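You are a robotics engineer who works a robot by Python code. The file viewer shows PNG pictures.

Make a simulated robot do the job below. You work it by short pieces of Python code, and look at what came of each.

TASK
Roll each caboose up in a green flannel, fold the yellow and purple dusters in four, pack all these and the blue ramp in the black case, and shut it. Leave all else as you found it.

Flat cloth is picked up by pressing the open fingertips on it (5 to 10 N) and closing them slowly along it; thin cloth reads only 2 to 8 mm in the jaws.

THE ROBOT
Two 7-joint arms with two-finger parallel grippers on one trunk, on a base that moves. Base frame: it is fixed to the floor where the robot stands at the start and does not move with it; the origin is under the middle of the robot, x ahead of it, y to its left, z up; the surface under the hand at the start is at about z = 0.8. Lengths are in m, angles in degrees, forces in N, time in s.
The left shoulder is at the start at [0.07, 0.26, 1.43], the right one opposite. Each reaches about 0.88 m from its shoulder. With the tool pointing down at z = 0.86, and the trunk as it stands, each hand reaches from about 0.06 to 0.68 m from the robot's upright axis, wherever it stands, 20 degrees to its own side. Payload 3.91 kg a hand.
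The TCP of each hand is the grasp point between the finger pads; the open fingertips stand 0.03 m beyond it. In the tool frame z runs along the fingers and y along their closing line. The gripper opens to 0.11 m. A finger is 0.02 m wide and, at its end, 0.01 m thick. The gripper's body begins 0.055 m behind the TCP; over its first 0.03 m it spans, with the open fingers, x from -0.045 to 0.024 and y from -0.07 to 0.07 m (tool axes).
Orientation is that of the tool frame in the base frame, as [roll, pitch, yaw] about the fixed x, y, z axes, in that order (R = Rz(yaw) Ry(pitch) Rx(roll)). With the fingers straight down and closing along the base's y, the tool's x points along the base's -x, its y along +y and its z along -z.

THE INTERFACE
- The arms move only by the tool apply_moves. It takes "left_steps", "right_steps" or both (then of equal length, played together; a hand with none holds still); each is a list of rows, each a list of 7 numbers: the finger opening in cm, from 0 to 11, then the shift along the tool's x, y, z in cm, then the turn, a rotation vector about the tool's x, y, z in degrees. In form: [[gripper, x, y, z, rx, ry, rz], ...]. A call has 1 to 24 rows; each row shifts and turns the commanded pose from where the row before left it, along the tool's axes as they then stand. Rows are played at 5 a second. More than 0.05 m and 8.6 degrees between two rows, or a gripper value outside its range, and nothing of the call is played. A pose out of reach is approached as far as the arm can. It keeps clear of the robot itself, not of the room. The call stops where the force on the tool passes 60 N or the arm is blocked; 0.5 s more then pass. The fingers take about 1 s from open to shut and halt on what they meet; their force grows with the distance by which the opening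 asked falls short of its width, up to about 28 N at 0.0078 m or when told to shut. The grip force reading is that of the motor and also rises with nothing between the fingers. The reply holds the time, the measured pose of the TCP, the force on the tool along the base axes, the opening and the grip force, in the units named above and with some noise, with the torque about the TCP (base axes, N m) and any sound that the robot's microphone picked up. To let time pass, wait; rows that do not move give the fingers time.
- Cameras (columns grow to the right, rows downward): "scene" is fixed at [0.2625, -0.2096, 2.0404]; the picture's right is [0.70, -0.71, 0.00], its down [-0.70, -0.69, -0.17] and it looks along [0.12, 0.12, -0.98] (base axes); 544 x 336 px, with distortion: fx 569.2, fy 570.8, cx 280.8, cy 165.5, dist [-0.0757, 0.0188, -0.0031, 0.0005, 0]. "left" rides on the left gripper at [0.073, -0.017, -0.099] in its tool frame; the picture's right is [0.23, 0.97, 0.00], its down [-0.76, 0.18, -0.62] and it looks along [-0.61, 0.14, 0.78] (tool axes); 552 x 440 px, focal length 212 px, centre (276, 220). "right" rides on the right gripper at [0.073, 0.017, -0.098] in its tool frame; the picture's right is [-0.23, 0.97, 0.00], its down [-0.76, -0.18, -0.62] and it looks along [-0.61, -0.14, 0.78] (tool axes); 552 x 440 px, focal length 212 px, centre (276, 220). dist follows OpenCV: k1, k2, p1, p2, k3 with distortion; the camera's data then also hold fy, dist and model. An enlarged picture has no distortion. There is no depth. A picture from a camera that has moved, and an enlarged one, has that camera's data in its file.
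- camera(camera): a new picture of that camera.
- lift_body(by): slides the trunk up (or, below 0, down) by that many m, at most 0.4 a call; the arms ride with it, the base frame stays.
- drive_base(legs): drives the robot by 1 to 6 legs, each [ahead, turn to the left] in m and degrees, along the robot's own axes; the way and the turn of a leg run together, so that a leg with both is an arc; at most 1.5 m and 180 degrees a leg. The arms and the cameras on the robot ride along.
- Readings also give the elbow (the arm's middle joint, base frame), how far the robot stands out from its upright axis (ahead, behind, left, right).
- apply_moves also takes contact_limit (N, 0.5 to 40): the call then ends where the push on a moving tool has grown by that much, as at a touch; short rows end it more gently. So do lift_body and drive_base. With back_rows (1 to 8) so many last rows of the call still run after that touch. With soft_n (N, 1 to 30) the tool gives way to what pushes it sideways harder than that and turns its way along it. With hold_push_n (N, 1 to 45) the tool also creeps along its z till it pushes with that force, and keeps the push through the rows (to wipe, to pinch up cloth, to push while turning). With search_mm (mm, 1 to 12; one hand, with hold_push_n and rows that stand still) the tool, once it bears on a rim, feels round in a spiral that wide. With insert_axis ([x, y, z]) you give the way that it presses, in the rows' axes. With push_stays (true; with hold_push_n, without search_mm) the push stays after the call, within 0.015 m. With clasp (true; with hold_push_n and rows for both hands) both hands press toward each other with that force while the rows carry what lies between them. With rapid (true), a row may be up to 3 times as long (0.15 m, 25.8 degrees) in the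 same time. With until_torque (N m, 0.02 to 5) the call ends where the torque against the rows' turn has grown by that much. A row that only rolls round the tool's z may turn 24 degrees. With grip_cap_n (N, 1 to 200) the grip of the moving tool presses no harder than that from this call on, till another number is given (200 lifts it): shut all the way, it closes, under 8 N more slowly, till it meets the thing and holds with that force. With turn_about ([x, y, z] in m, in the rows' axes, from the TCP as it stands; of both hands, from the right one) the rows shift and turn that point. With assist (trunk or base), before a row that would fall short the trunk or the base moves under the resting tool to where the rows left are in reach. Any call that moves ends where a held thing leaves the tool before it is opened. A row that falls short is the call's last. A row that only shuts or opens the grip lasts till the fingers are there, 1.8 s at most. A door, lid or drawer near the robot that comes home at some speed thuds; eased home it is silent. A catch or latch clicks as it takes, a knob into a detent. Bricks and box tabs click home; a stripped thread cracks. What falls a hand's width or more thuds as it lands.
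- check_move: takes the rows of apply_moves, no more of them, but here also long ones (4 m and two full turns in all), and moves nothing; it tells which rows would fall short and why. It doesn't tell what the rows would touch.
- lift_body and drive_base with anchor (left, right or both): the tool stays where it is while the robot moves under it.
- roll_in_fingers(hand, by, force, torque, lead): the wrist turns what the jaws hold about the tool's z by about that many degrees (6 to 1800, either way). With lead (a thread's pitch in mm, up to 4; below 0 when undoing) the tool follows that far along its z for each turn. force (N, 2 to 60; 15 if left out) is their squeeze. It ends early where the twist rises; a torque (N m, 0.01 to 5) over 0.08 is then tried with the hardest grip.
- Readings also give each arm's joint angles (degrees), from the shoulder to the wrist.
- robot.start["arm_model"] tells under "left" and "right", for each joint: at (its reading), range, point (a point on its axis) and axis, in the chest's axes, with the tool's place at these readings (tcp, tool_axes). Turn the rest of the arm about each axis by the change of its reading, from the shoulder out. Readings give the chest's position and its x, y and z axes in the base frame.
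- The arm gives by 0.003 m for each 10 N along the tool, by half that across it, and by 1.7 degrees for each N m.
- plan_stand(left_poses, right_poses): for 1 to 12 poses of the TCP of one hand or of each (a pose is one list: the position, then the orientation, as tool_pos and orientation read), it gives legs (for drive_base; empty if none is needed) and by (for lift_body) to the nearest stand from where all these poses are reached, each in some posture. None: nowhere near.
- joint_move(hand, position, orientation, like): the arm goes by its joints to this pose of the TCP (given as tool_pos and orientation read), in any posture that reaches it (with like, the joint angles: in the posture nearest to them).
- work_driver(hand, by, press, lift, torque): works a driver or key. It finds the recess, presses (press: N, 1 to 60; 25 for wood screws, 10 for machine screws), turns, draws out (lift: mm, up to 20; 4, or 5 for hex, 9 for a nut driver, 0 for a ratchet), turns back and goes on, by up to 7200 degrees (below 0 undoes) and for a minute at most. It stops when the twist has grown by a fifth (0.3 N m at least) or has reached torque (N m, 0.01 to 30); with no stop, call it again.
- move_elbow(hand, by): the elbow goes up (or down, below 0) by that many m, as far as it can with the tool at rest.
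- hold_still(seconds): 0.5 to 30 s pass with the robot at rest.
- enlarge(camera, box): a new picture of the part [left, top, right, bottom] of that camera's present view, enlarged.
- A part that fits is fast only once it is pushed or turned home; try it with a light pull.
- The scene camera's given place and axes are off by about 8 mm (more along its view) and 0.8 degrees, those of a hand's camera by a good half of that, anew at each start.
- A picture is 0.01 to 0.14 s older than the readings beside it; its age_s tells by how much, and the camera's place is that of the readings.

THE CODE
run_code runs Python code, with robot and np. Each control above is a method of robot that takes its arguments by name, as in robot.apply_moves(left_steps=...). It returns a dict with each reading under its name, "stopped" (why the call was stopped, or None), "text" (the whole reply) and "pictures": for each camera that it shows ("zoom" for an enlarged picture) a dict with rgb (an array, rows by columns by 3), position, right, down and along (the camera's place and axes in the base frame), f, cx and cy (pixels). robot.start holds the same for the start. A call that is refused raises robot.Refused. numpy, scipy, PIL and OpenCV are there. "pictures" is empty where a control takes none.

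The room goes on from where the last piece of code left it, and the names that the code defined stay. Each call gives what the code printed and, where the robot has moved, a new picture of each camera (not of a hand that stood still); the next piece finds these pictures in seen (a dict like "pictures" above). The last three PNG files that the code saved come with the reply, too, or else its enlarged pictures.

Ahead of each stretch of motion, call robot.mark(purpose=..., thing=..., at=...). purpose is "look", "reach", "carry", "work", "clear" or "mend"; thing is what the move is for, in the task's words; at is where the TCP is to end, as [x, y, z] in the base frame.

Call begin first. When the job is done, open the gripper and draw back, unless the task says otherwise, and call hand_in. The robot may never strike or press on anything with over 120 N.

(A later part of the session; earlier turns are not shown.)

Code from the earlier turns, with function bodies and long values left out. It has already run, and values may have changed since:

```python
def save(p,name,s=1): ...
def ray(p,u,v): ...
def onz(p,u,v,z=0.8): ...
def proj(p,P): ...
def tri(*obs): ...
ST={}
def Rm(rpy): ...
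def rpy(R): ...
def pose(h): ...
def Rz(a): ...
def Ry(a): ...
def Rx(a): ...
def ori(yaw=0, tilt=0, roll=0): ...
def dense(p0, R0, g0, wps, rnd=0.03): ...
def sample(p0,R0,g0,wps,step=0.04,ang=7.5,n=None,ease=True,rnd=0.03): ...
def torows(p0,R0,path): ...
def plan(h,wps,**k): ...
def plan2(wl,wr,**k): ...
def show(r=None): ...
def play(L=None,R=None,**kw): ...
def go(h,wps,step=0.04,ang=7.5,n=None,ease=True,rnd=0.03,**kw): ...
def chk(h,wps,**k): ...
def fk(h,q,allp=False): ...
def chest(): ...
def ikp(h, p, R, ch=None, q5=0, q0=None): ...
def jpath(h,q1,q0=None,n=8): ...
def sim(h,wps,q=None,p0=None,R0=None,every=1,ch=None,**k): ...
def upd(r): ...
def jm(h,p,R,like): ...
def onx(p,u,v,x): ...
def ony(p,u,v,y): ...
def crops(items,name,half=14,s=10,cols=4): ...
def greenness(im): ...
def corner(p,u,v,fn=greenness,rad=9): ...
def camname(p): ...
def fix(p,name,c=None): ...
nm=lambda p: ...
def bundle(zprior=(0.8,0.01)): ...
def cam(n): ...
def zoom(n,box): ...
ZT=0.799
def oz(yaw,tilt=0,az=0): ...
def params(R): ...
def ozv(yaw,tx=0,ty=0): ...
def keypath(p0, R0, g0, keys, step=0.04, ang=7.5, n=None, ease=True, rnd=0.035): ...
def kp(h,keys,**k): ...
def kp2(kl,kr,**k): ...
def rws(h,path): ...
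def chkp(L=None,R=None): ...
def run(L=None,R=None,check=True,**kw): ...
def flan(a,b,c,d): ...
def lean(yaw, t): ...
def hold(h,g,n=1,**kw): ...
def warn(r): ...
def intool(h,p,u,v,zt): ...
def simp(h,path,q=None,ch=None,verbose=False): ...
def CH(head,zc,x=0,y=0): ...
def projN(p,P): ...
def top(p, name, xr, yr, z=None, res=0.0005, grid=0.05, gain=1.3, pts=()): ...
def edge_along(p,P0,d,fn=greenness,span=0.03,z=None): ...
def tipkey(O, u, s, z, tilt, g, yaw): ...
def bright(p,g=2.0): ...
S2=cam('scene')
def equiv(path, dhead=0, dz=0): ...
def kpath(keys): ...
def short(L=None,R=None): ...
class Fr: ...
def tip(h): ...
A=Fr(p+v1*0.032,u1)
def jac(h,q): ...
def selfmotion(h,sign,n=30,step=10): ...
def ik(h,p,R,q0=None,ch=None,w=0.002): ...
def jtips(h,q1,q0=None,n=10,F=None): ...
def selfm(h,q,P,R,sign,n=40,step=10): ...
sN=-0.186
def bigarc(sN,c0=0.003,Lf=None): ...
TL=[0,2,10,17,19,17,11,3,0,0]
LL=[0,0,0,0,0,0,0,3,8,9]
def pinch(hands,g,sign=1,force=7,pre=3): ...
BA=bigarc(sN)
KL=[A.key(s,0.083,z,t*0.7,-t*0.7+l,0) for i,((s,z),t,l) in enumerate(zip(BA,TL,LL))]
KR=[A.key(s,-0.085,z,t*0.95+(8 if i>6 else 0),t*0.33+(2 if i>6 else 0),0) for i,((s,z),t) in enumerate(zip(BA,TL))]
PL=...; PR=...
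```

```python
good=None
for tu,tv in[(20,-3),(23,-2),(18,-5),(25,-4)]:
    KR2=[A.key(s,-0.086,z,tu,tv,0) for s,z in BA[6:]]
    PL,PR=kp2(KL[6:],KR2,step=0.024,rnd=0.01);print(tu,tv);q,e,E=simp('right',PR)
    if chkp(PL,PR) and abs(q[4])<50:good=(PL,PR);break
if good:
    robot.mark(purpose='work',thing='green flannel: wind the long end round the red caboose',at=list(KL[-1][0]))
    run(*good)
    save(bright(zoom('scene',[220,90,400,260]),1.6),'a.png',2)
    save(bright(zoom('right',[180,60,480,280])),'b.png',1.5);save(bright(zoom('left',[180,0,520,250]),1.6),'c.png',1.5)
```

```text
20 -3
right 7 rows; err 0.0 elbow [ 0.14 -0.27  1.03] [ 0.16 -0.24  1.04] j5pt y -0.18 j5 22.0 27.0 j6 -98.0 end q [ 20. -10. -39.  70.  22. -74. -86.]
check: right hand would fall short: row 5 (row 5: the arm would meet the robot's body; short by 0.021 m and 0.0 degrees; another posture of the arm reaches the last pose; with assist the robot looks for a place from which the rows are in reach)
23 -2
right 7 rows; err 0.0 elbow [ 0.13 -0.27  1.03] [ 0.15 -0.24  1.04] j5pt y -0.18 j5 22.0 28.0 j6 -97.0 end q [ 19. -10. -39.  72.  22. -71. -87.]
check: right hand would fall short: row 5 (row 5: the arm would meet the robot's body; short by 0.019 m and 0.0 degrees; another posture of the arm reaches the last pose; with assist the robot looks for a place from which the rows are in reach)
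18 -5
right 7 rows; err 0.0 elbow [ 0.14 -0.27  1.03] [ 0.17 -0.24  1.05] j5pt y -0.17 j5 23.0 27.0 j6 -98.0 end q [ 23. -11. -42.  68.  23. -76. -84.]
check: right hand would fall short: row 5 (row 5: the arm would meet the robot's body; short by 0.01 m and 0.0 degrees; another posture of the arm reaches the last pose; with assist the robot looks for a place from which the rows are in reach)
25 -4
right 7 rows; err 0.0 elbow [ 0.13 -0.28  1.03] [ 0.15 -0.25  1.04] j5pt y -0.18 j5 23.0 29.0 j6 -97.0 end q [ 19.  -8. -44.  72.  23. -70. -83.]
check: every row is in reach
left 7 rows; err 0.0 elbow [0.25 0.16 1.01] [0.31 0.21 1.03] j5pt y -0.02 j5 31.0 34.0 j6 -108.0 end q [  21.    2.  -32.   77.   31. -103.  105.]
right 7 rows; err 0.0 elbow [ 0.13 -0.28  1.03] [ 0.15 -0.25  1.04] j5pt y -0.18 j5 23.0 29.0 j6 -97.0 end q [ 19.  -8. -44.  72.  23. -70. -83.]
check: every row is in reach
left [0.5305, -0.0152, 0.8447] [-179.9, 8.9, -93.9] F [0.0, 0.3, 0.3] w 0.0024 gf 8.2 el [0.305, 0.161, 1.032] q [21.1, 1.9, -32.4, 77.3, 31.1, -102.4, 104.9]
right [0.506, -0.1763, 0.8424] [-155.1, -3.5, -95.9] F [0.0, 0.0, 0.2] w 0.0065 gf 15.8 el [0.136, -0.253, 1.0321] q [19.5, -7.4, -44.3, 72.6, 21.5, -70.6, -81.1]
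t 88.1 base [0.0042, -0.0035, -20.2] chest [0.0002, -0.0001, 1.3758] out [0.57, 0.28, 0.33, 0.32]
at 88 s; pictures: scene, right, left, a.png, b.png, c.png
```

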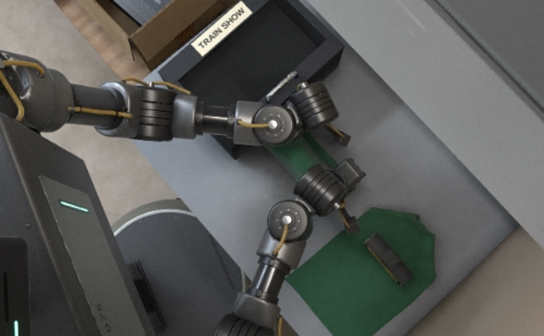

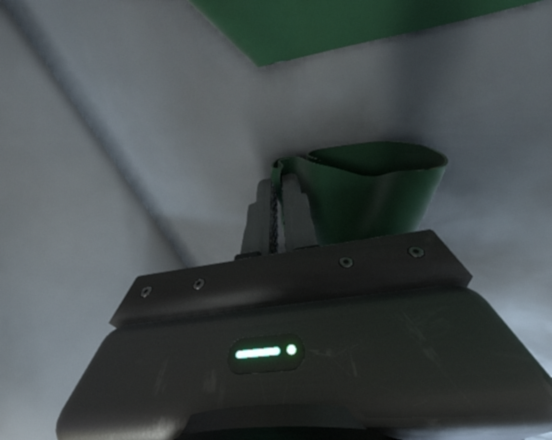

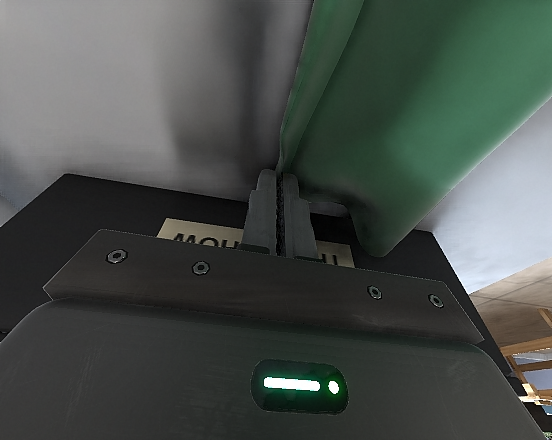

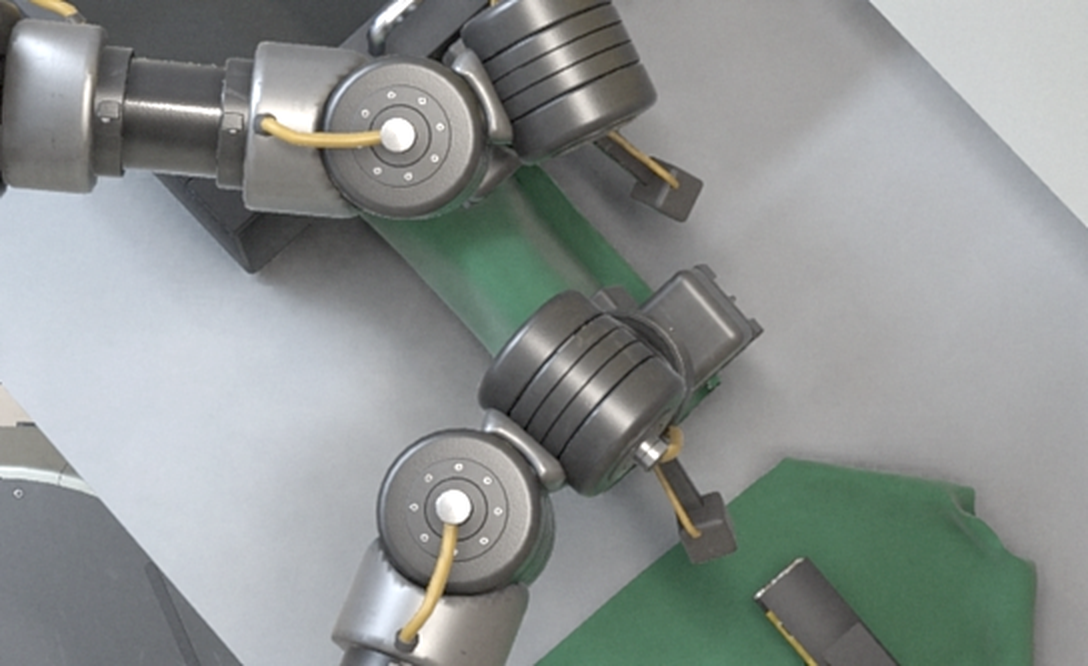

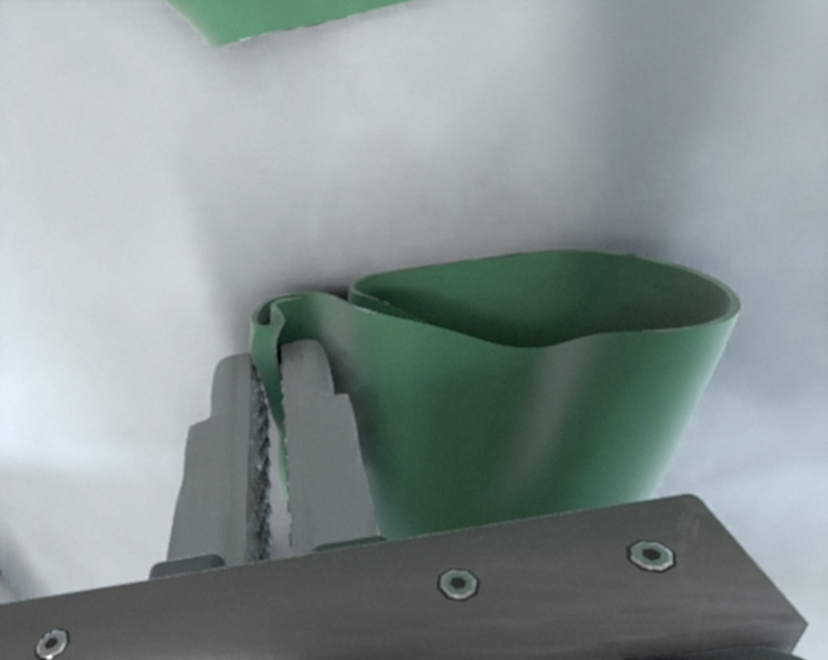

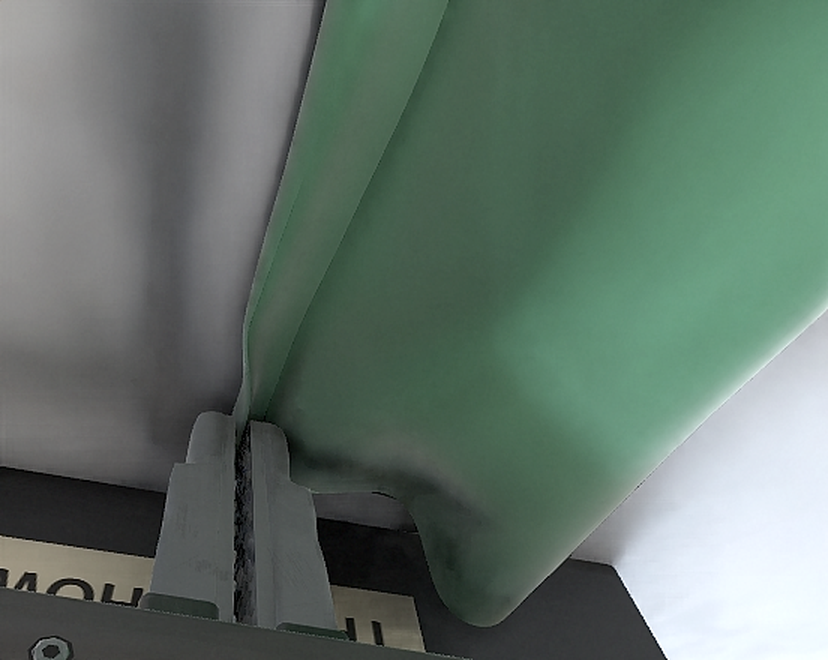

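```python
run(kp('left',[A.key(0.082,0.083,0.812,0,9,0)],n=2),kp('right',[A.key(0.082,-0.086,0.814,25,-4,0)],n=2))
robot.mark(purpose='clear',thing='green flannel',at=list(A.key(0.01,0.0,0.875,0,0,7.5)[0]))
hold('both',2.0,1)
kl=[A.key(0.08,0.08,0.862,0,8,2.5),A.key(0.045,0.045,0.872,3,0,6)]
kr=[A.key(0.075,-0.095,0.862,22,-3,2.5),(np.array([0.46,-0.33,0.90]),85.8,8,0,5.2)]
PL,PR=kp2(kl,kr,step=0.03,rnd=0.02)
run(PL,PR)
save(bright(zoom('scene',[220,90,400,260]),1.6),'a.png',2)
L7=cam('left');R12=cam('right');S5=cam('scene')
save(bright(L7,1.5),'b.png',2)
```

```text
left 2 rows; err 0.0 elbow [0.31 0.15 1.03] [0.31 0.16 1.03] j5pt y -0.02 j5 30.0 31.0 j6 -102.0 end q [  22.    1.  -31.   75.   30. -101.  104.]
right 2 rows; err 0.0 elbow [ 0.14 -0.25  1.03] [ 0.14 -0.25  1.04] j5pt y -0.16 j5 21.0 21.0 j6 -70.0 end q [ 20.  -8. -43.  70.  21. -69. -81.]
check: every row is in reach
left [0.5393, -0.0159, 0.842] [179.8, 9.1, -94.5] F [0.4, 0.1, 0.2] w 0.0024 gf 7.9 el [0.31, 0.154, 1.035] q [22.1, 1.1, -31.0, 74.6, 30.3, -101.4, 103.8]
right [0.515, -0.1765, 0.8415] [-154.7, -3.8, -95.9] F [0.0, 0.2, 0.4] w 0.0065 gf 15.1 el [0.145, -0.257, 1.036] q [21.1, -7.2, -44.9, 70.6, 18.1, -69.8, -77.1]
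t 89.3 base [0.0042, -0.0035, -20.2] chest [-0.0, 0.0003, 1.3753] out [0.58, 0.28, 0.33, 0.32]
left 8 rows; err 0.0 elbow [0.29 0.16 1.02] [0.32 0.17 1.04] j5pt y -0.02 j5 30.0 33.0 j6 -110.0 end q [  18.    3.  -35.   94.   33. -109.  107.]
right 8 rows; err 0.0 elbow [ 0.13 -0.29  1.03] [ 0.14 -0.26  1.04] j5pt y -0.31 j5 8.0 18.0 j6 -99.0 end q [  19.   -4.  -14.   87.    8.  -99. -100.]
check: every row is in reach
left [0.4983, -0.0465, 0.9026] [-177.0, 0.0, -93.7] F [0.1, 0.4, 0.2] w 0.0595 gf 0.0 el [0.291, 0.171, 1.024] q [18.4, 2.8, -35.1, 93.9, 34.1, -108.8, 107.4]
right [0.4601, -0.33, 0.8999] [-171.9, 0.6, -94.3] F [-0.1, 0.0, 0.2] w 0.0523 gf 0.0 el [0.131, -0.286, 1.029] q [19.1, -4.7, -12.1, 87.0, 4.2, -98.6, -97.1]
t 96.6 base [0.0042, -0.0035, -20.2] chest [0.0002, 0.0002, 1.3753] out [0.6, 0.28, 0.33, 0.32]
at 97 s; pictures: scene, right, left, a.png, b.png
```

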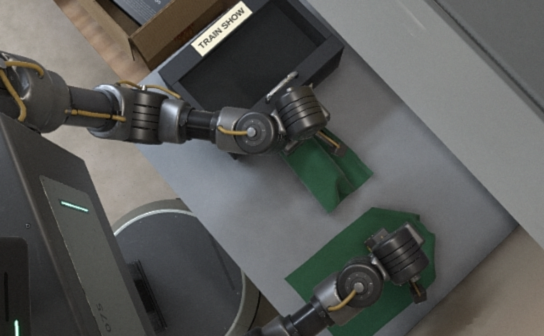

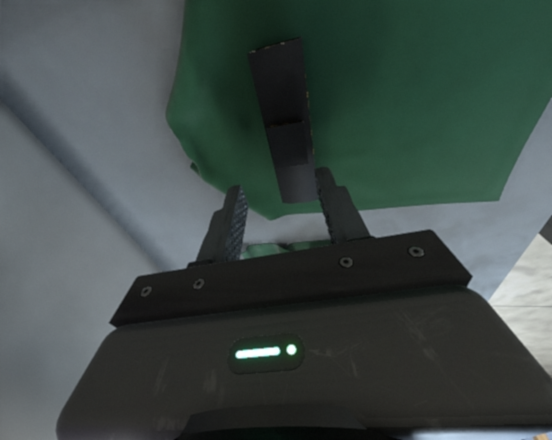

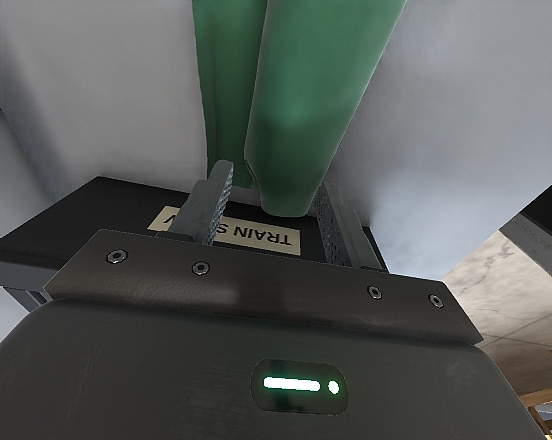

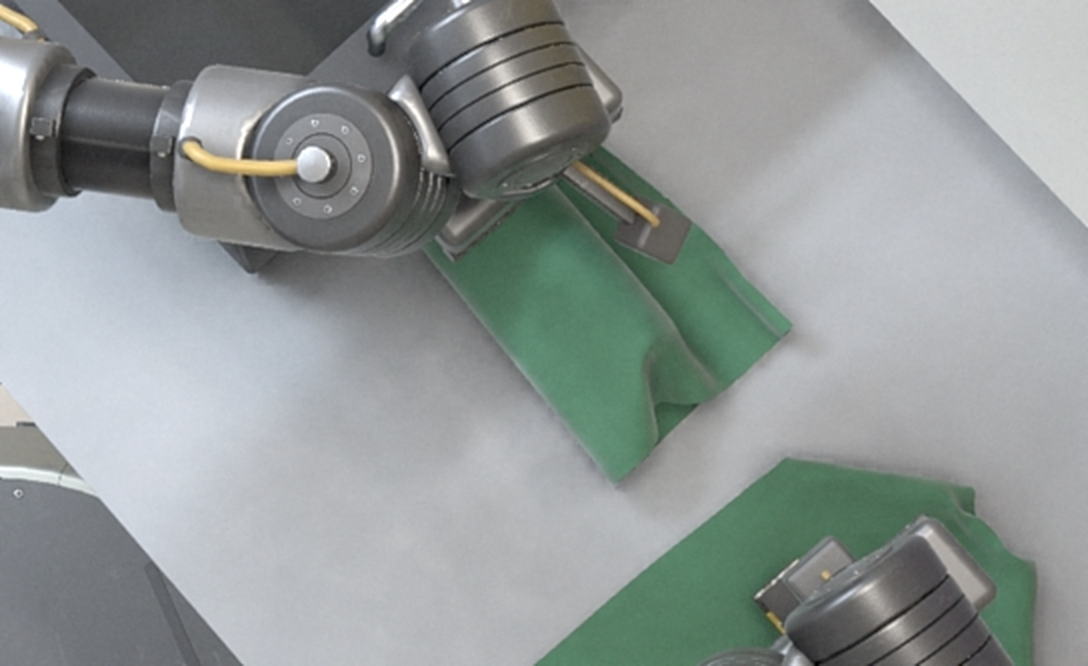

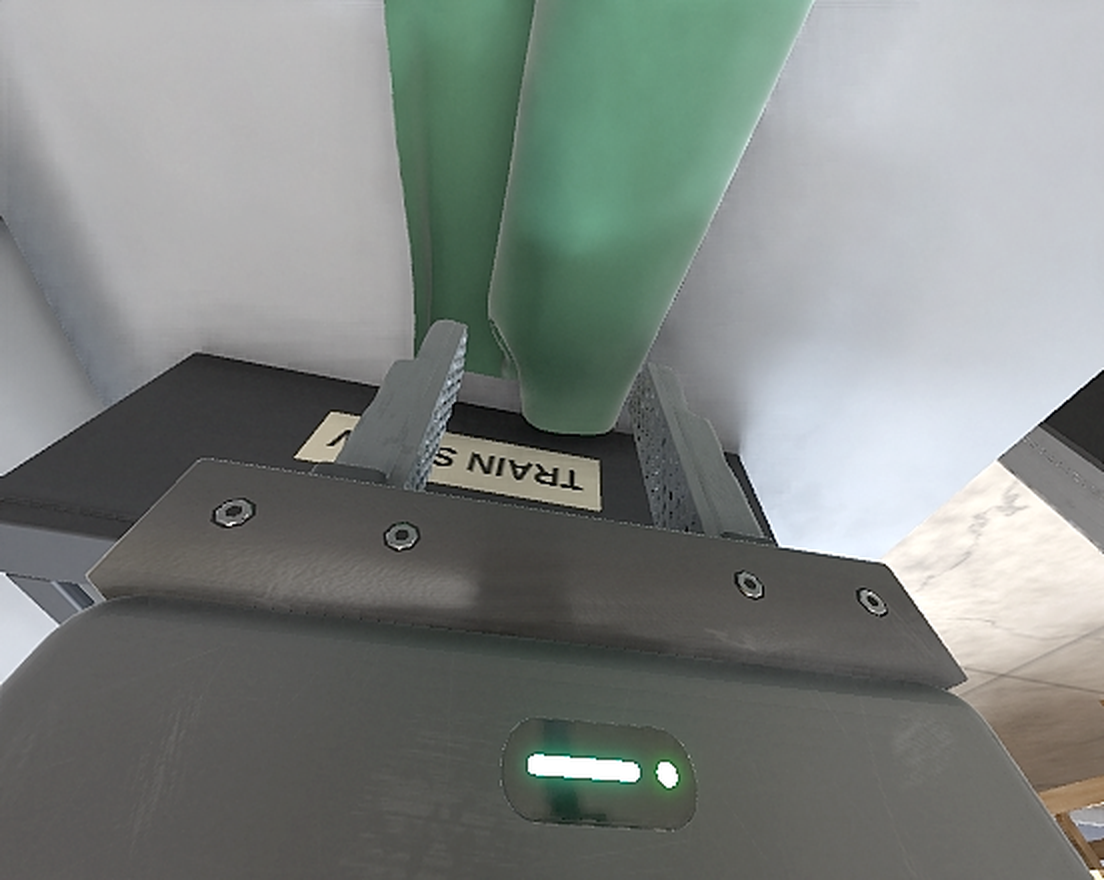

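```python
Z=zoom('scene',[250,110,390,230]);top(Z,'a.png',(0.38,0.60),(-0.24,0.04),z=0.835,res=0.0003,grid=0.02,gain=1.5)
top(L7,'b.png',(0.38,0.60),(-0.24,0.04),z=0.835,res=0.0003,grid=0.02,gain=1.3)
for z in(0.81,0.825,0.84):
    print(z,'L near',A.loc(onz(L7,405,0,z)).round(3),A.loc(onz(L7,360,100,z)).round(3),'L far',A.loc(onz(L7,267,0,z)).round(3),A.loc(onz(L7,254,100,z)).round(3))
Zs=zoom('scene',[220,90,400,260])
for z in(0.80,0.825,0.84):print(z,'S near',A.loc(onz(Zs,255,180,z)).round(3),'S far',A.loc(onz(Zs,322,145,z)).round(3))
print('tail end',A.loc(onz(L7,192,0,0.802)))
```

```text
0.81 L near [-0.006 -0.066  0.81 ] [-0.005 -0.009  0.81 ] L far [ 0.078 -0.047  0.81 ] [0.076 0.011 0.81 ]
0.825 L near [-0.001 -0.063  0.825] [-0.    -0.01   0.825] L far [ 0.076 -0.045  0.825] [0.075 0.008 0.825]
0.84 L near [ 0.004 -0.059  0.84 ] [ 0.005 -0.012  0.84 ] L far [ 0.074 -0.043  0.84 ] [0.073 0.005 0.84 ]
0.8 S near [-0.005 -0.02   0.8  ] S far [ 0.078 -0.04   0.8  ]
0.825 S near [-0.009 -0.022  0.825] S far [ 0.073 -0.042  0.825]
0.84 S near [-0.011 -0.024  0.84 ] S far [ 0.07  -0.043  0.84 ]
tail end [ 0.1276 -0.0362  0.802 ]
at 97 s; pictures: a.png, b.png
```

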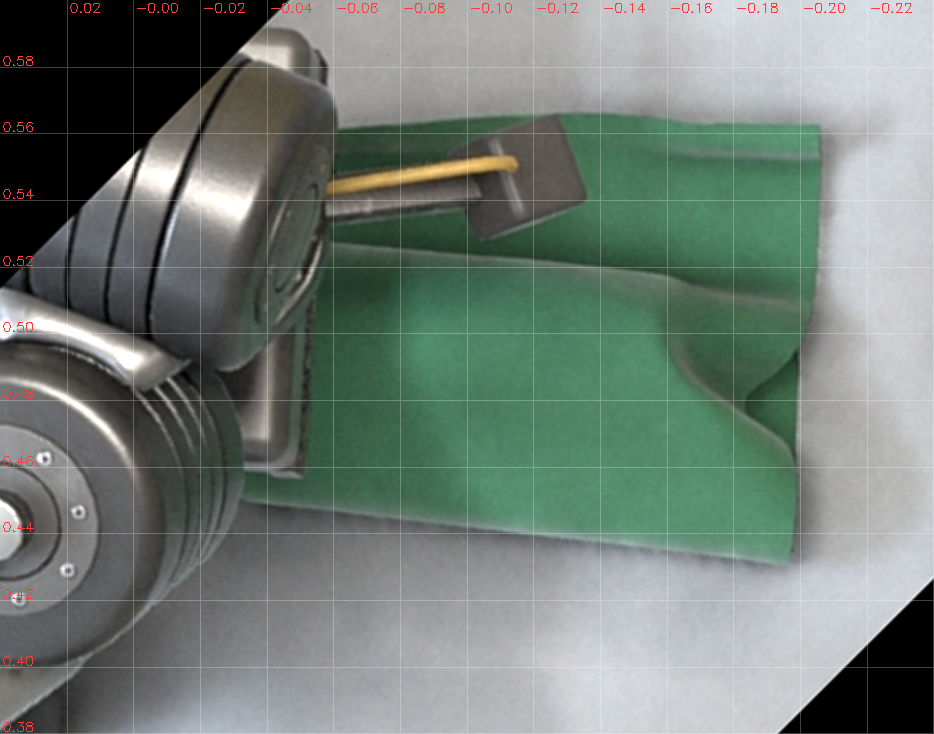

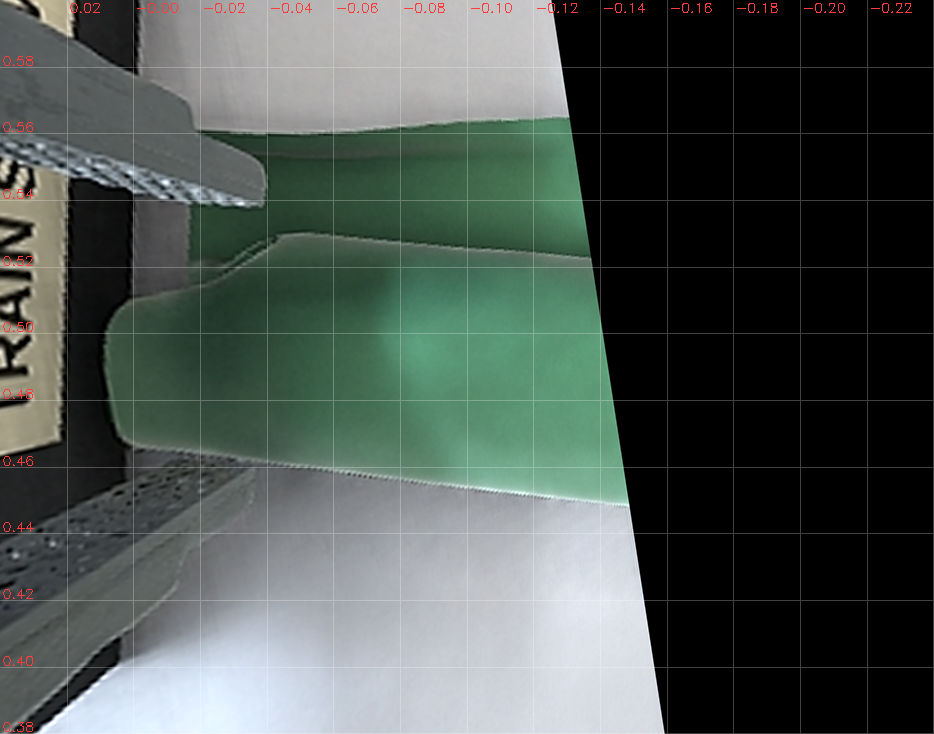

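```python
kG=A.key(0.042,0.0,0.810,0,0,10)
robot.mark(purpose='reach',thing='red caboose in its flannel',at=list(kG[0]))
run(L=kp('left',[A.key(0.042,0.0,0.862,0,0,10),kG],step=0.022,rnd=0.02))
L8=cam('left')
rows=[[g,0,-0.2,0,0,0,0] for g in(9,8,7,6.2)]+[[0,0,0,0,0,0,0]]
r=play(L=rows,grip_cap_n=11);show(r)
hold('left',0,1);show()
save(bright(L8,1.5),'a.png',1.5);save(bright(zoom('scene',[220,90,400,260]),1.6),'b.png',2)
```

```text
left 6 rows; err 0.0 elbow [0.27 0.11 1.03] [0.29 0.16 1.03] j5pt y -0.07 j5 32.0 34.0 j6 -108.0 end q [ 19.  -7. -30.  76.  32. -97. 104.]
check: every row is in reach
left [0.4937, -0.0915, 0.8391] [-180.0, 0.1, -94.3] F [0.1, 0.0, 0.1] w 0.1006 gf 0.1 el [0.271, 0.112, 1.03] q [18.8, -6.9, -29.9, 75.6, 32.9, -96.4, 103.7]
right [0.4602, -0.3302, 0.8999] [-171.9, 0.6, -94.3] F [-0.3, -0.1, 0.1] w 0.0523 gf 0.2 el [0.131, -0.286, 1.029] q [19.1, -4.7, -12.2, 87.0, 4.2, -98.6, -97.0]
t 98.3 base [0.0042, -0.0035, -20.2] chest [0.0002, 0.0, 1.3753] out [0.6, 0.28, 0.32, 0.32]
left [0.5015, -0.0918, 0.8399] [180.0, 0.0, -94.6] F [0.2, 0.3, 0.9] w 0.0437 gf 10.8 el [0.275, 0.109, 1.033] q [19.5, -7.3, -28.6, 74.4, 32.4, -95.9, 102.7]
right [0.4601, -0.3301, 0.8999] [-171.9, 0.6, -94.3] F [-0.3, 0.1, 0.2] w 0.0523 gf 0.0 el [0.131, -0.286, 1.029] q [19.1, -4.7, -12.2, 87.0, 4.2, -98.6, -97.0]
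t 102.0 base [0.0042, -0.0035, -20.2] chest [0.0001, -0.0001, 1.3753] out [0.6, 0.28, 0.32, 0.32]
left [0.5015, -0.0918, 0.84] [180.0, 0.0, -94.6] F [-0.1, 0.4, 0.8] w 0.0437 gf 10.8 el [0.275, 0.109, 1.033] q [19.6, -7.3, -28.5, 74.4, 32.4, -95.9, 102.7]
right [0.4601, -0.3302, 0.8999] [-171.9, 0.6, -94.3] F [-0.3, 0.2, 0.1] w 0.0523 gf 0.1 el [0.131, -0.286, 1.029] q [19.1, -4.7, -12.2, 87.0, 4.2, -98.6, -97.0]
t 102.3 base [0.0042, -0.0035, -20.2] chest [0.0001, -0.0001, 1.3753] out [0.6, 0.28, 0.32, 0.32]
at 102 s; pictures: scene, left, a.png, b.png
```

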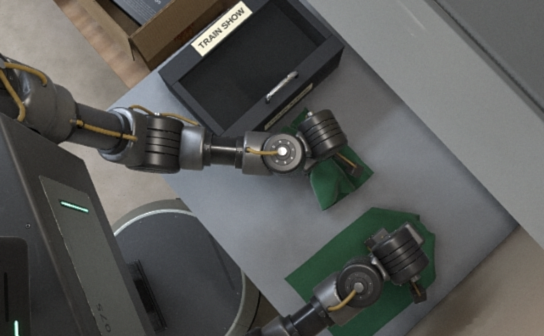

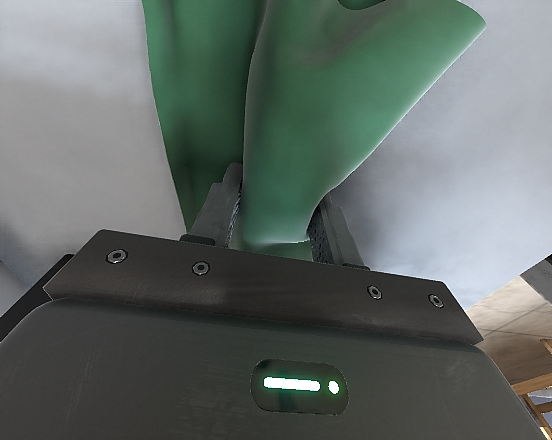

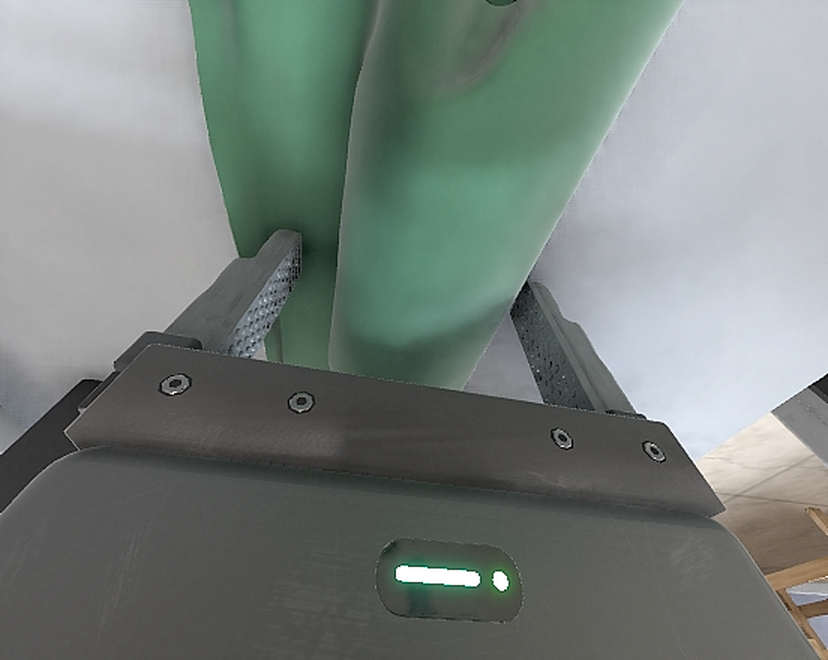

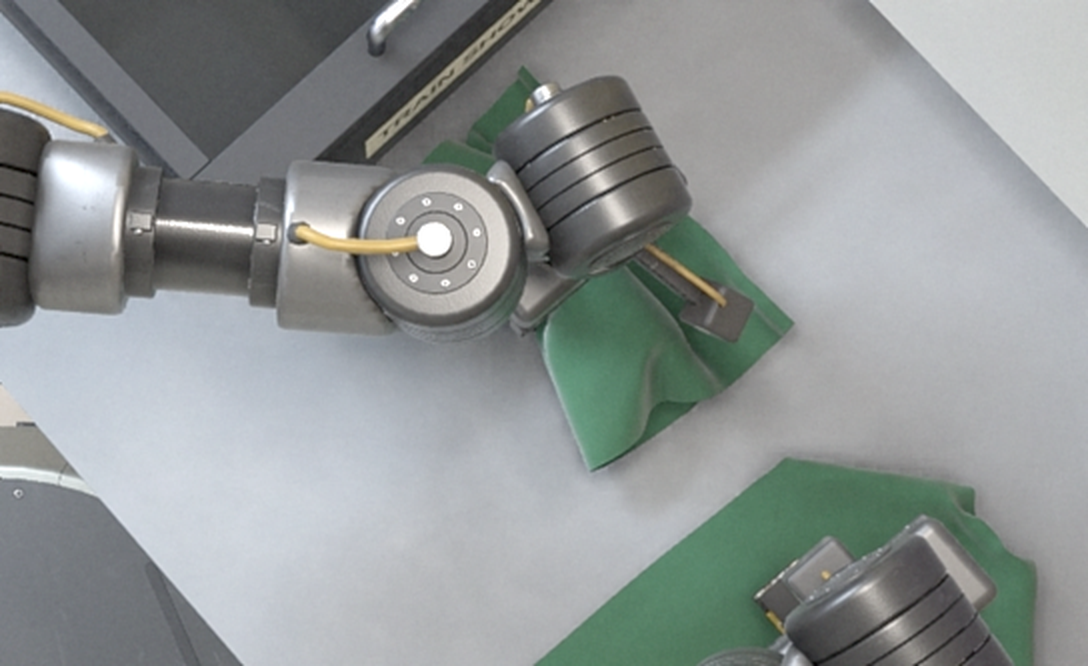

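```python
robot.mark(purpose='work',thing='red caboose in its flannel: set the roll on its tail',at=list(A.key(0.195,-0.008,0.812)[0]))
run(L=kp('left',[A.key(0.055,-0.004,0.85,0,0,0),A.key(0.10,-0.008,0.875,2,0,0)],step=0.028,rnd=0.02))
save(bright(zoom('left',[120,0,500,300]),1.5),'a.png',1.5);save(bright(zoom('scene',[250,70,430,240]),1.6),'b.png',2)
```

```text
left 5 rows; err 0.0 elbow [0.28 0.1  1.03] [0.32 0.11 1.06] j5pt y -0.08 j5 32.0 33.0 j6 -103.0 end q [  28.   -6.  -29.   75.   32. -103.  104.]
check: every row is in reach
left [0.5498, -0.1035, 0.9054] [-177.9, 0.0, -94.2] F [0.3, 0.3, -0.5] w 0.0437 gf 11.2 el [0.322, 0.099, 1.056] q [27.6, -6.2, -29.7, 75.3, 32.7, -102.9, 103.4]
right [0.4602, -0.3301, 0.8999] [-171.9, 0.6, -94.3] F [-0.1, 0.2, 0.1] w 0.0523 gf 0.1 el [0.131, -0.286, 1.029] q [19.1, -4.7, -12.2, 87.0, 4.2, -98.6, -97.0]
t 103.8 base [0.0042, -0.0035, -20.2] chest [0.0002, 0.0, 1.3753] out [0.61, 0.28, 0.32, 0.32]
at 105 s; pictures: scene, left, a.png, b.png
```

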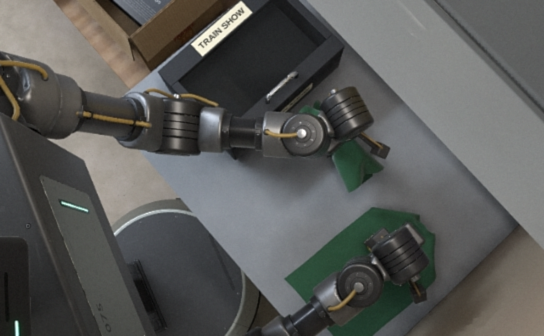

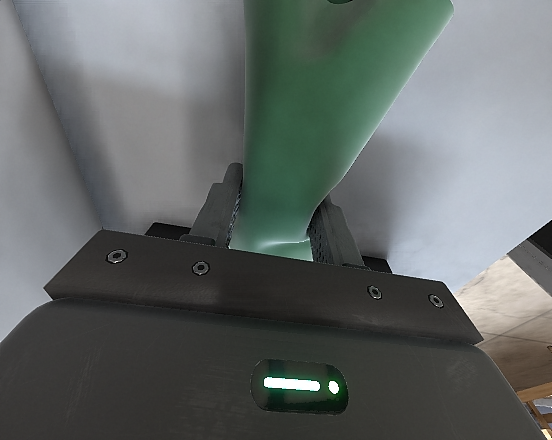

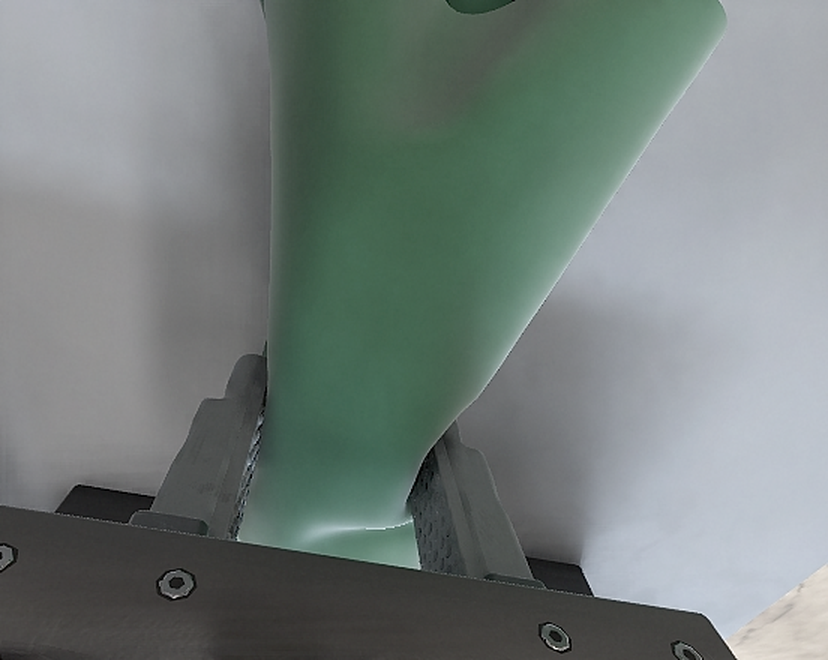

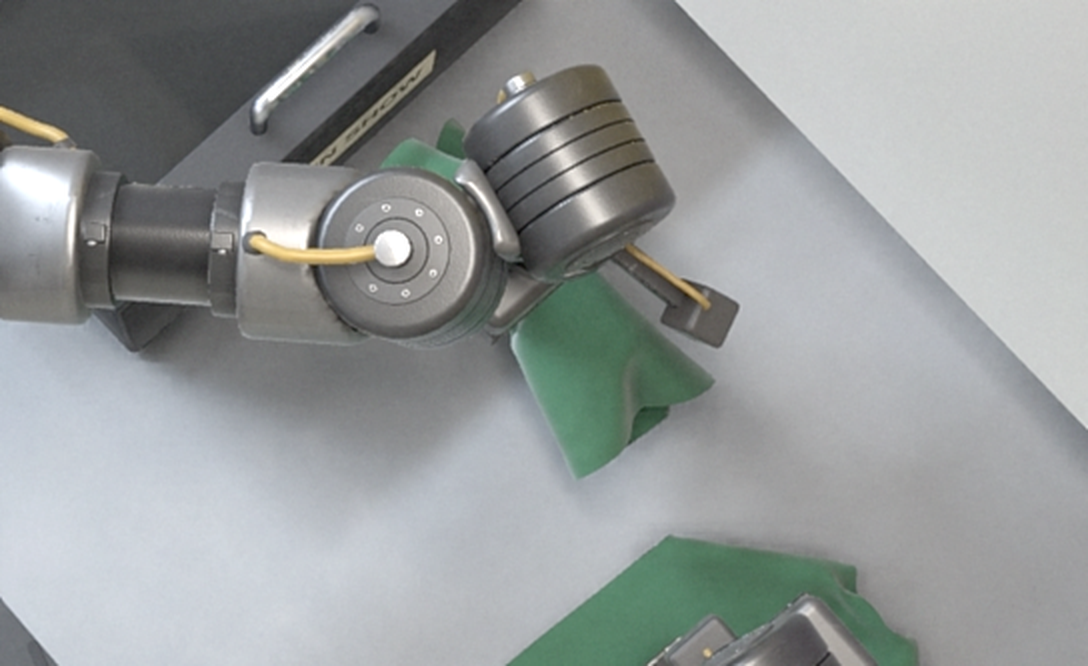

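```python
run(L=kp('left',[A.key(0.135,-0.010,0.845,2,0,0),A.key(0.175,-0.012,0.824,1,0,0),A.key(0.194,-0.012,0.819,0,0,0)],step=0.022,rnd=0.02))
r=play(L=[[0,0,0,0.4,0,0,0],[0,0,0,0.3,0,0,0],[0,0,0,0.3,0,0,0],[0,0,0,0.3,0,0,0]],contact_limit=2.0);show(r)
print(A.loc(tip('left')))
save(bright(zoom('left',[120,0,500,300]),1.5),'a.png',1.5)
```

```text
left 7 rows; err 0.0 elbow [0.32 0.04 1.06] [0.4  0.09 1.15] j5pt y -0.09 j5 16.0 32.0 j6 -101.0 end q [ 47. -13.  -6.  28.  16. -75. 105.]
check: every row is in reach
left [0.6434, -0.1138, 0.8487] [-179.7, -0.1, -94.1] F [0.3, 0.4, -1.0] w 0.0437 gf 11.1 el [0.394, 0.035, 1.144] q [46.4, -13.3, -6.1, 28.3, 18.6, -75.0, 102.0]
right [0.4601, -0.3302, 0.8998] [-171.9, 0.6, -94.3] F [-0.3, 0.3, 0.2] w 0.0523 gf 0.1 el [0.131, -0.286, 1.029] q [19.1, -4.7, -12.2, 87.0, 4.2, -98.6, -97.0]
t 107.0 base [0.0042, -0.0035, -20.2] chest [0.0002, -0.0001, 1.3753] out [0.7, 0.28, 0.33, 0.32]
  !! stopped in row 4 (left hand): the force on the tool changed by as much as was asked; the commanded pose now lies on the row's line, as far along as the tool got
STOPPED: stopped in row 4 (left hand): the force on the tool changed by as much as was asked; the commanded pose now lies on the row's line, as far along as the tool got
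left [0.644, -0.1136, 0.8413] [-179.8, 0.0, -94.1] F [0.3, 0.5, 0.7] w 0.0437 gf 11.4 el [0.4, 0.034, 1.152] q [47.9, -13.3, -5.1, 24.0, 17.0, -72.1, 103.3]
right [0.4602, -0.3302, 0.8999] [-171.9, 0.6, -94.3] F [-0.2, 0.1, 0.2] w 0.0523 gf 0.0 el [0.131, -0.286, 1.029] q [19.1, -4.7, -12.2, 87.0, 4.2, -98.6, -97.0]
t 108.4 base [0.0042, -0.0035, -20.2] chest [0.0002, -0.0001, 1.3753] out [0.7, 0.28, 0.33, 0.32]
[ 0.1938 -0.0115  0.8113]
at 108 s; pictures: scene, left, a.png
```

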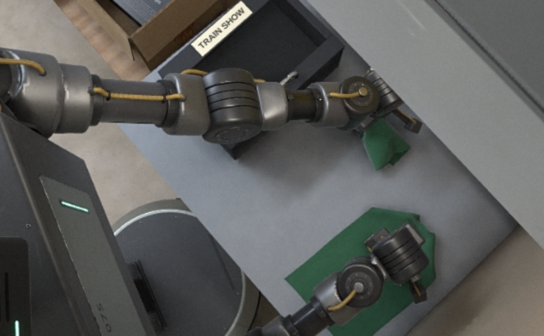

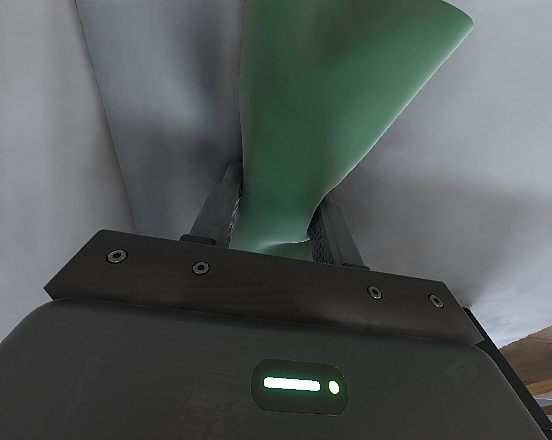

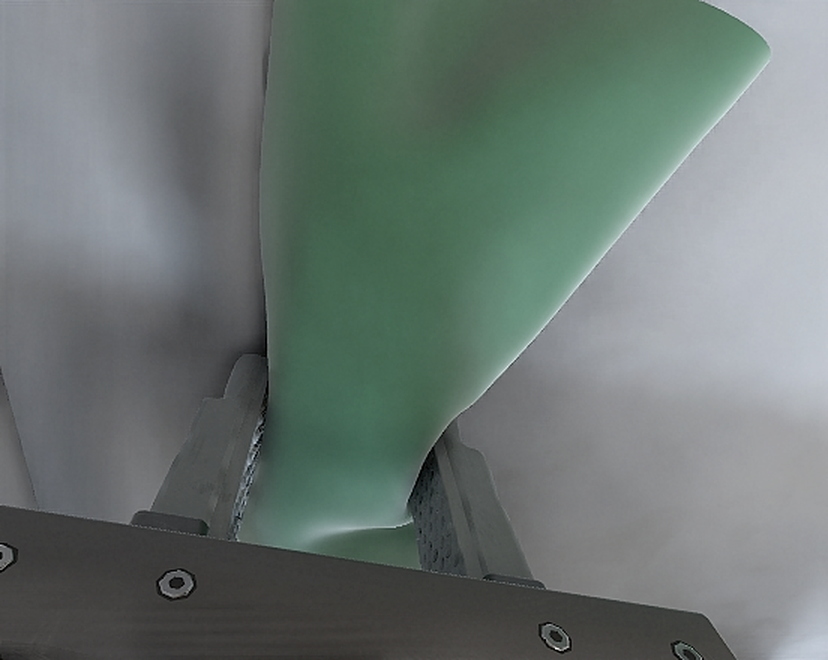

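```python
robot.mark(purpose='clear',thing='red caboose in its flannel',at=[0.40,0.0,0.92])
hold('left',7.0,1)
run(L=kp('left',[A.key(0.188,-0.012,0.865,3,0,7),(np.array([0.55,-0.07,0.915]),85.8,8,-5,5),(np.array([0.33,0.02,0.915]),80,5,-6,2.6)],step=0.04,rnd=0.025))
Z=zoom('scene',[310,70,440,190]);save(bright(Z,1.6),'a.png',2)
R13=cam('right');top(R13,'b.png',(0.22,0.62),(-0.48,-0.2),res=0.0004,grid=0.02,gain=1.8);S6=cam('scene')
yc=np.array([onz(R13,u,v,0.836) for u,v in[(247.5,53),(300.5,37),(315,201),(282,203)]]);print(yc,yc.mean(0))
print(onz(R13,*corner(R13,499,200),ZT),onz(S2,*corner(S2,285,279),ZT))
```

```text
left 11 rows; err 0.0 elbow [0.2  0.04 1.  ] [0.38 0.31 1.13] j5pt y -0.09 j5 21.0 31.0 j6 -108.0 end q [  -2.   18.  -48.  128.   27. -108.  125.]
check: every row is in reach
left [0.3305, 0.0197, 0.9156] [-174.1, -5.1, -100.2] F [0.2, 0.4, 0.3] w 0.0264 gf 0.0 el [0.223, 0.312, 1.013] q [2.1, 20.6, -54.4, 127.9, 34.8, -108.0, 124.3]
right [0.4603, -0.3302, 0.8998] [-171.9, 0.6, -94.3] F [-0.1, 0.0, 0.2] w 0.0523 gf 0.1 el [0.131, -0.286, 1.03] q [19.1, -4.7, -12.2, 87.0, 4.2, -98.6, -97.0]
t 111.8 base [0.0042, -0.0035, -20.2] chest [0.0003, -0.0002, 1.3754] out [0.6, 0.28, 0.44, 0.32]
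[[ 0.4667 -0.4094  0.836 ]
 [ 0.4331 -0.4069  0.836 ]
 [ 0.4469 -0.2877  0.836 ]
 [ 0.4785 -0.2919  0.836 ]] [ 0.4563 -0.349   0.836 ]
[ 0.2726 -0.2254  0.799 ] [ 0.272  -0.2269  0.799 ]
at 112 s; pictures: scene, left, a.png, b.png
```

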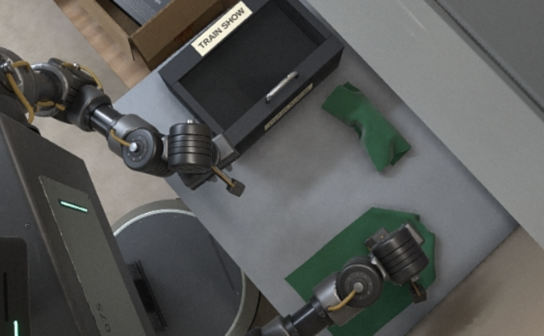

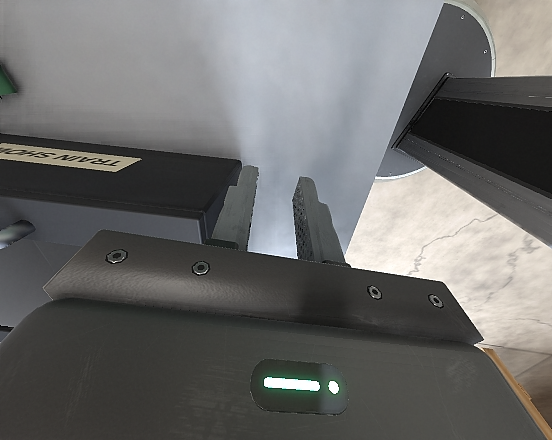

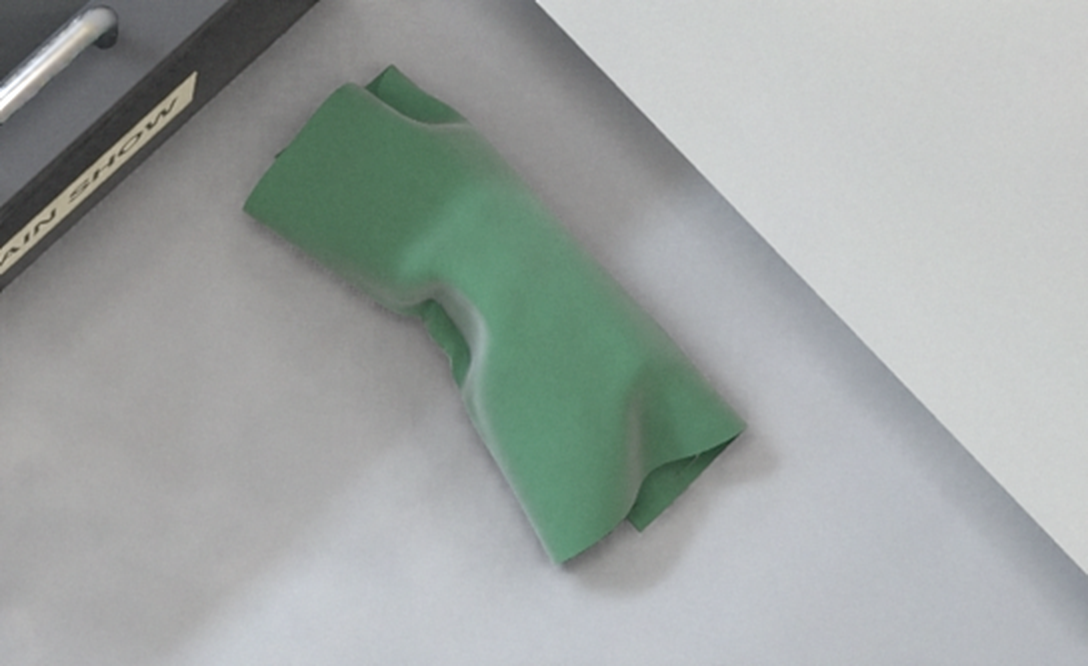

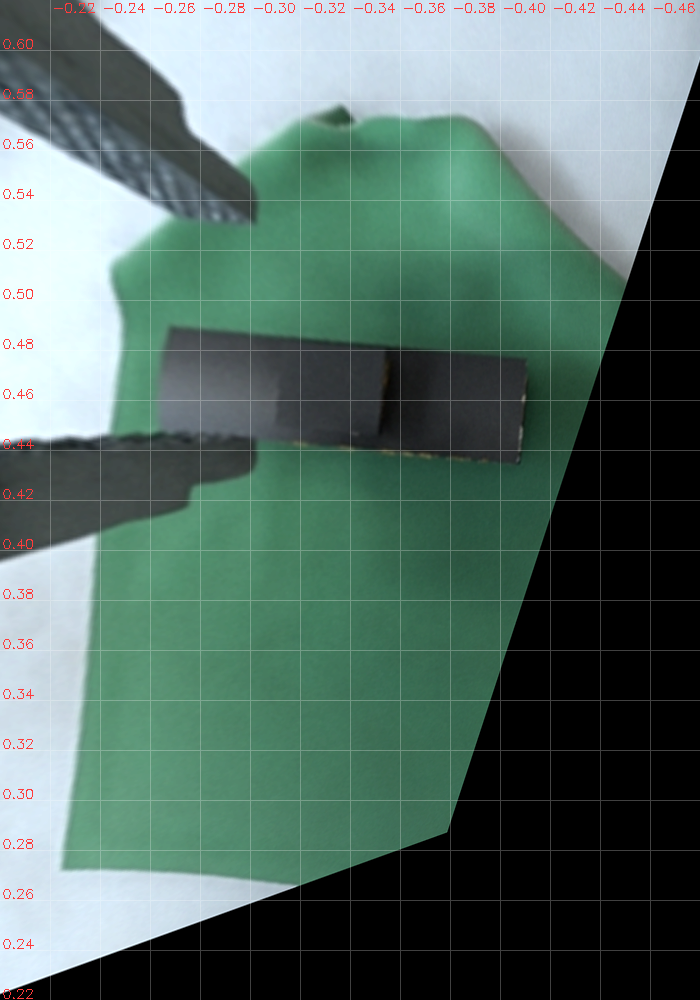

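```python
B=Fr([0.265,-0.331],[np.cos(np.radians(-5)),np.sin(np.radians(-5))])
g=np.array([0.4563,-0.349,0.838]);T=B.P(0.126,0,0.8385)
robot.mark(purpose='reach',thing='yellow caboose',at=list(g))
run(R=kp('right',[(g+[0,0,0.04],84.3,0,0,5.6),(g,84.3,0,0,5.6)],step=0.022,rnd=0.02))
pa=keypath(g,oz(84.3),0,[(g+[-0.003,0,0.016],84.4,0,0,0),(T+[0.003,0,0.016],85,0,0,0),(T,85,0,0,0)],step=0.018,rnd=0.012)
r=hold('right',0,1,grip_cap_n=10);show(r)
assert 0.03<ST['right_width']<0.038
robot.mark(purpose='carry',thing='yellow caboose',at=list(T))
run(R=pa,check=False)
```

```text
right 5 rows; err 0.0 elbow [ 0.14 -0.3   1.03] [ 0.15 -0.29  1.04] j5pt y -0.33 j5 4.0 4.0 j6 -100.0 end q [ 23.  -4. -11.  71.   4. -94. -97.]
check: every row is in reach
left [0.3305, 0.0198, 0.9157] [-174.2, -5.1, -100.2] F [0.0, 0.4, 0.2] w 0.0264 gf 0.0 el [0.223, 0.311, 1.013] q [2.1, 20.5, -54.4, 127.9, 34.9, -108.1, 124.1]
right [0.4564, -0.3487, 0.8384] [179.9, -0.1, -95.7] F [-0.2, 0.0, 0.5] w 0.0554 gf 0.1 el [0.15, -0.297, 1.04] q [22.7, -4.2, -10.8, 70.6, 3.4, -93.8, -96.3]
t 113.5 base [0.0042, -0.0035, -20.2] chest [-0.0, 0.0, 1.3754] out [0.61, 0.28, 0.44, 0.32]
left [0.3304, 0.0198, 0.9157] [-174.2, -5.1, -100.2] F [0.2, 0.2, 0.1] w 0.0264 gf 0.1 el [0.223, 0.311, 1.013] q [2.1, 20.5, -54.4, 127.9, 34.9, -108.1, 124.1]
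right [0.4564, -0.3487, 0.8385] [179.8, -0.1, -95.7] F [-0.6, -0.1, 1.0] w 0.0341 gf 8.9 el [0.151, -0.297, 1.04] q [22.8, -4.2, -10.8, 70.5, 3.3, -93.9, -96.3]
t 115.3 base [0.0042, -0.0035, -20.2] chest [-0.0, 0.0001, 1.3754] out [0.61, 0.28, 0.44, 0.32]
left [0.3306, 0.0197, 0.9157] [-174.2, -5.1, -100.2] F [0.3, -0.1, 0.2] w 0.0264 gf 0.1 el [0.223, 0.311, 1.013] q [2.1, 20.5, -54.4, 127.9, 34.8, -108.1, 124.1]
right [0.3902, -0.3421, 0.8385] [-179.8, 0.2, -95.2] F [-0.4, -0.1, 1.8] w 0.0341 gf 8.1 el [0.084, -0.287, 1.012] q [11.9, -2.1, -10.3, 86.7, 1.9, -98.6, -96.4]
t 116.9 base [0.0042, -0.0035, -20.2] chest [0.0004, 0.0, 1.3755] out [0.54, 0.28, 0.44, 0.32]
at 117 s; pictures: scene, right
```

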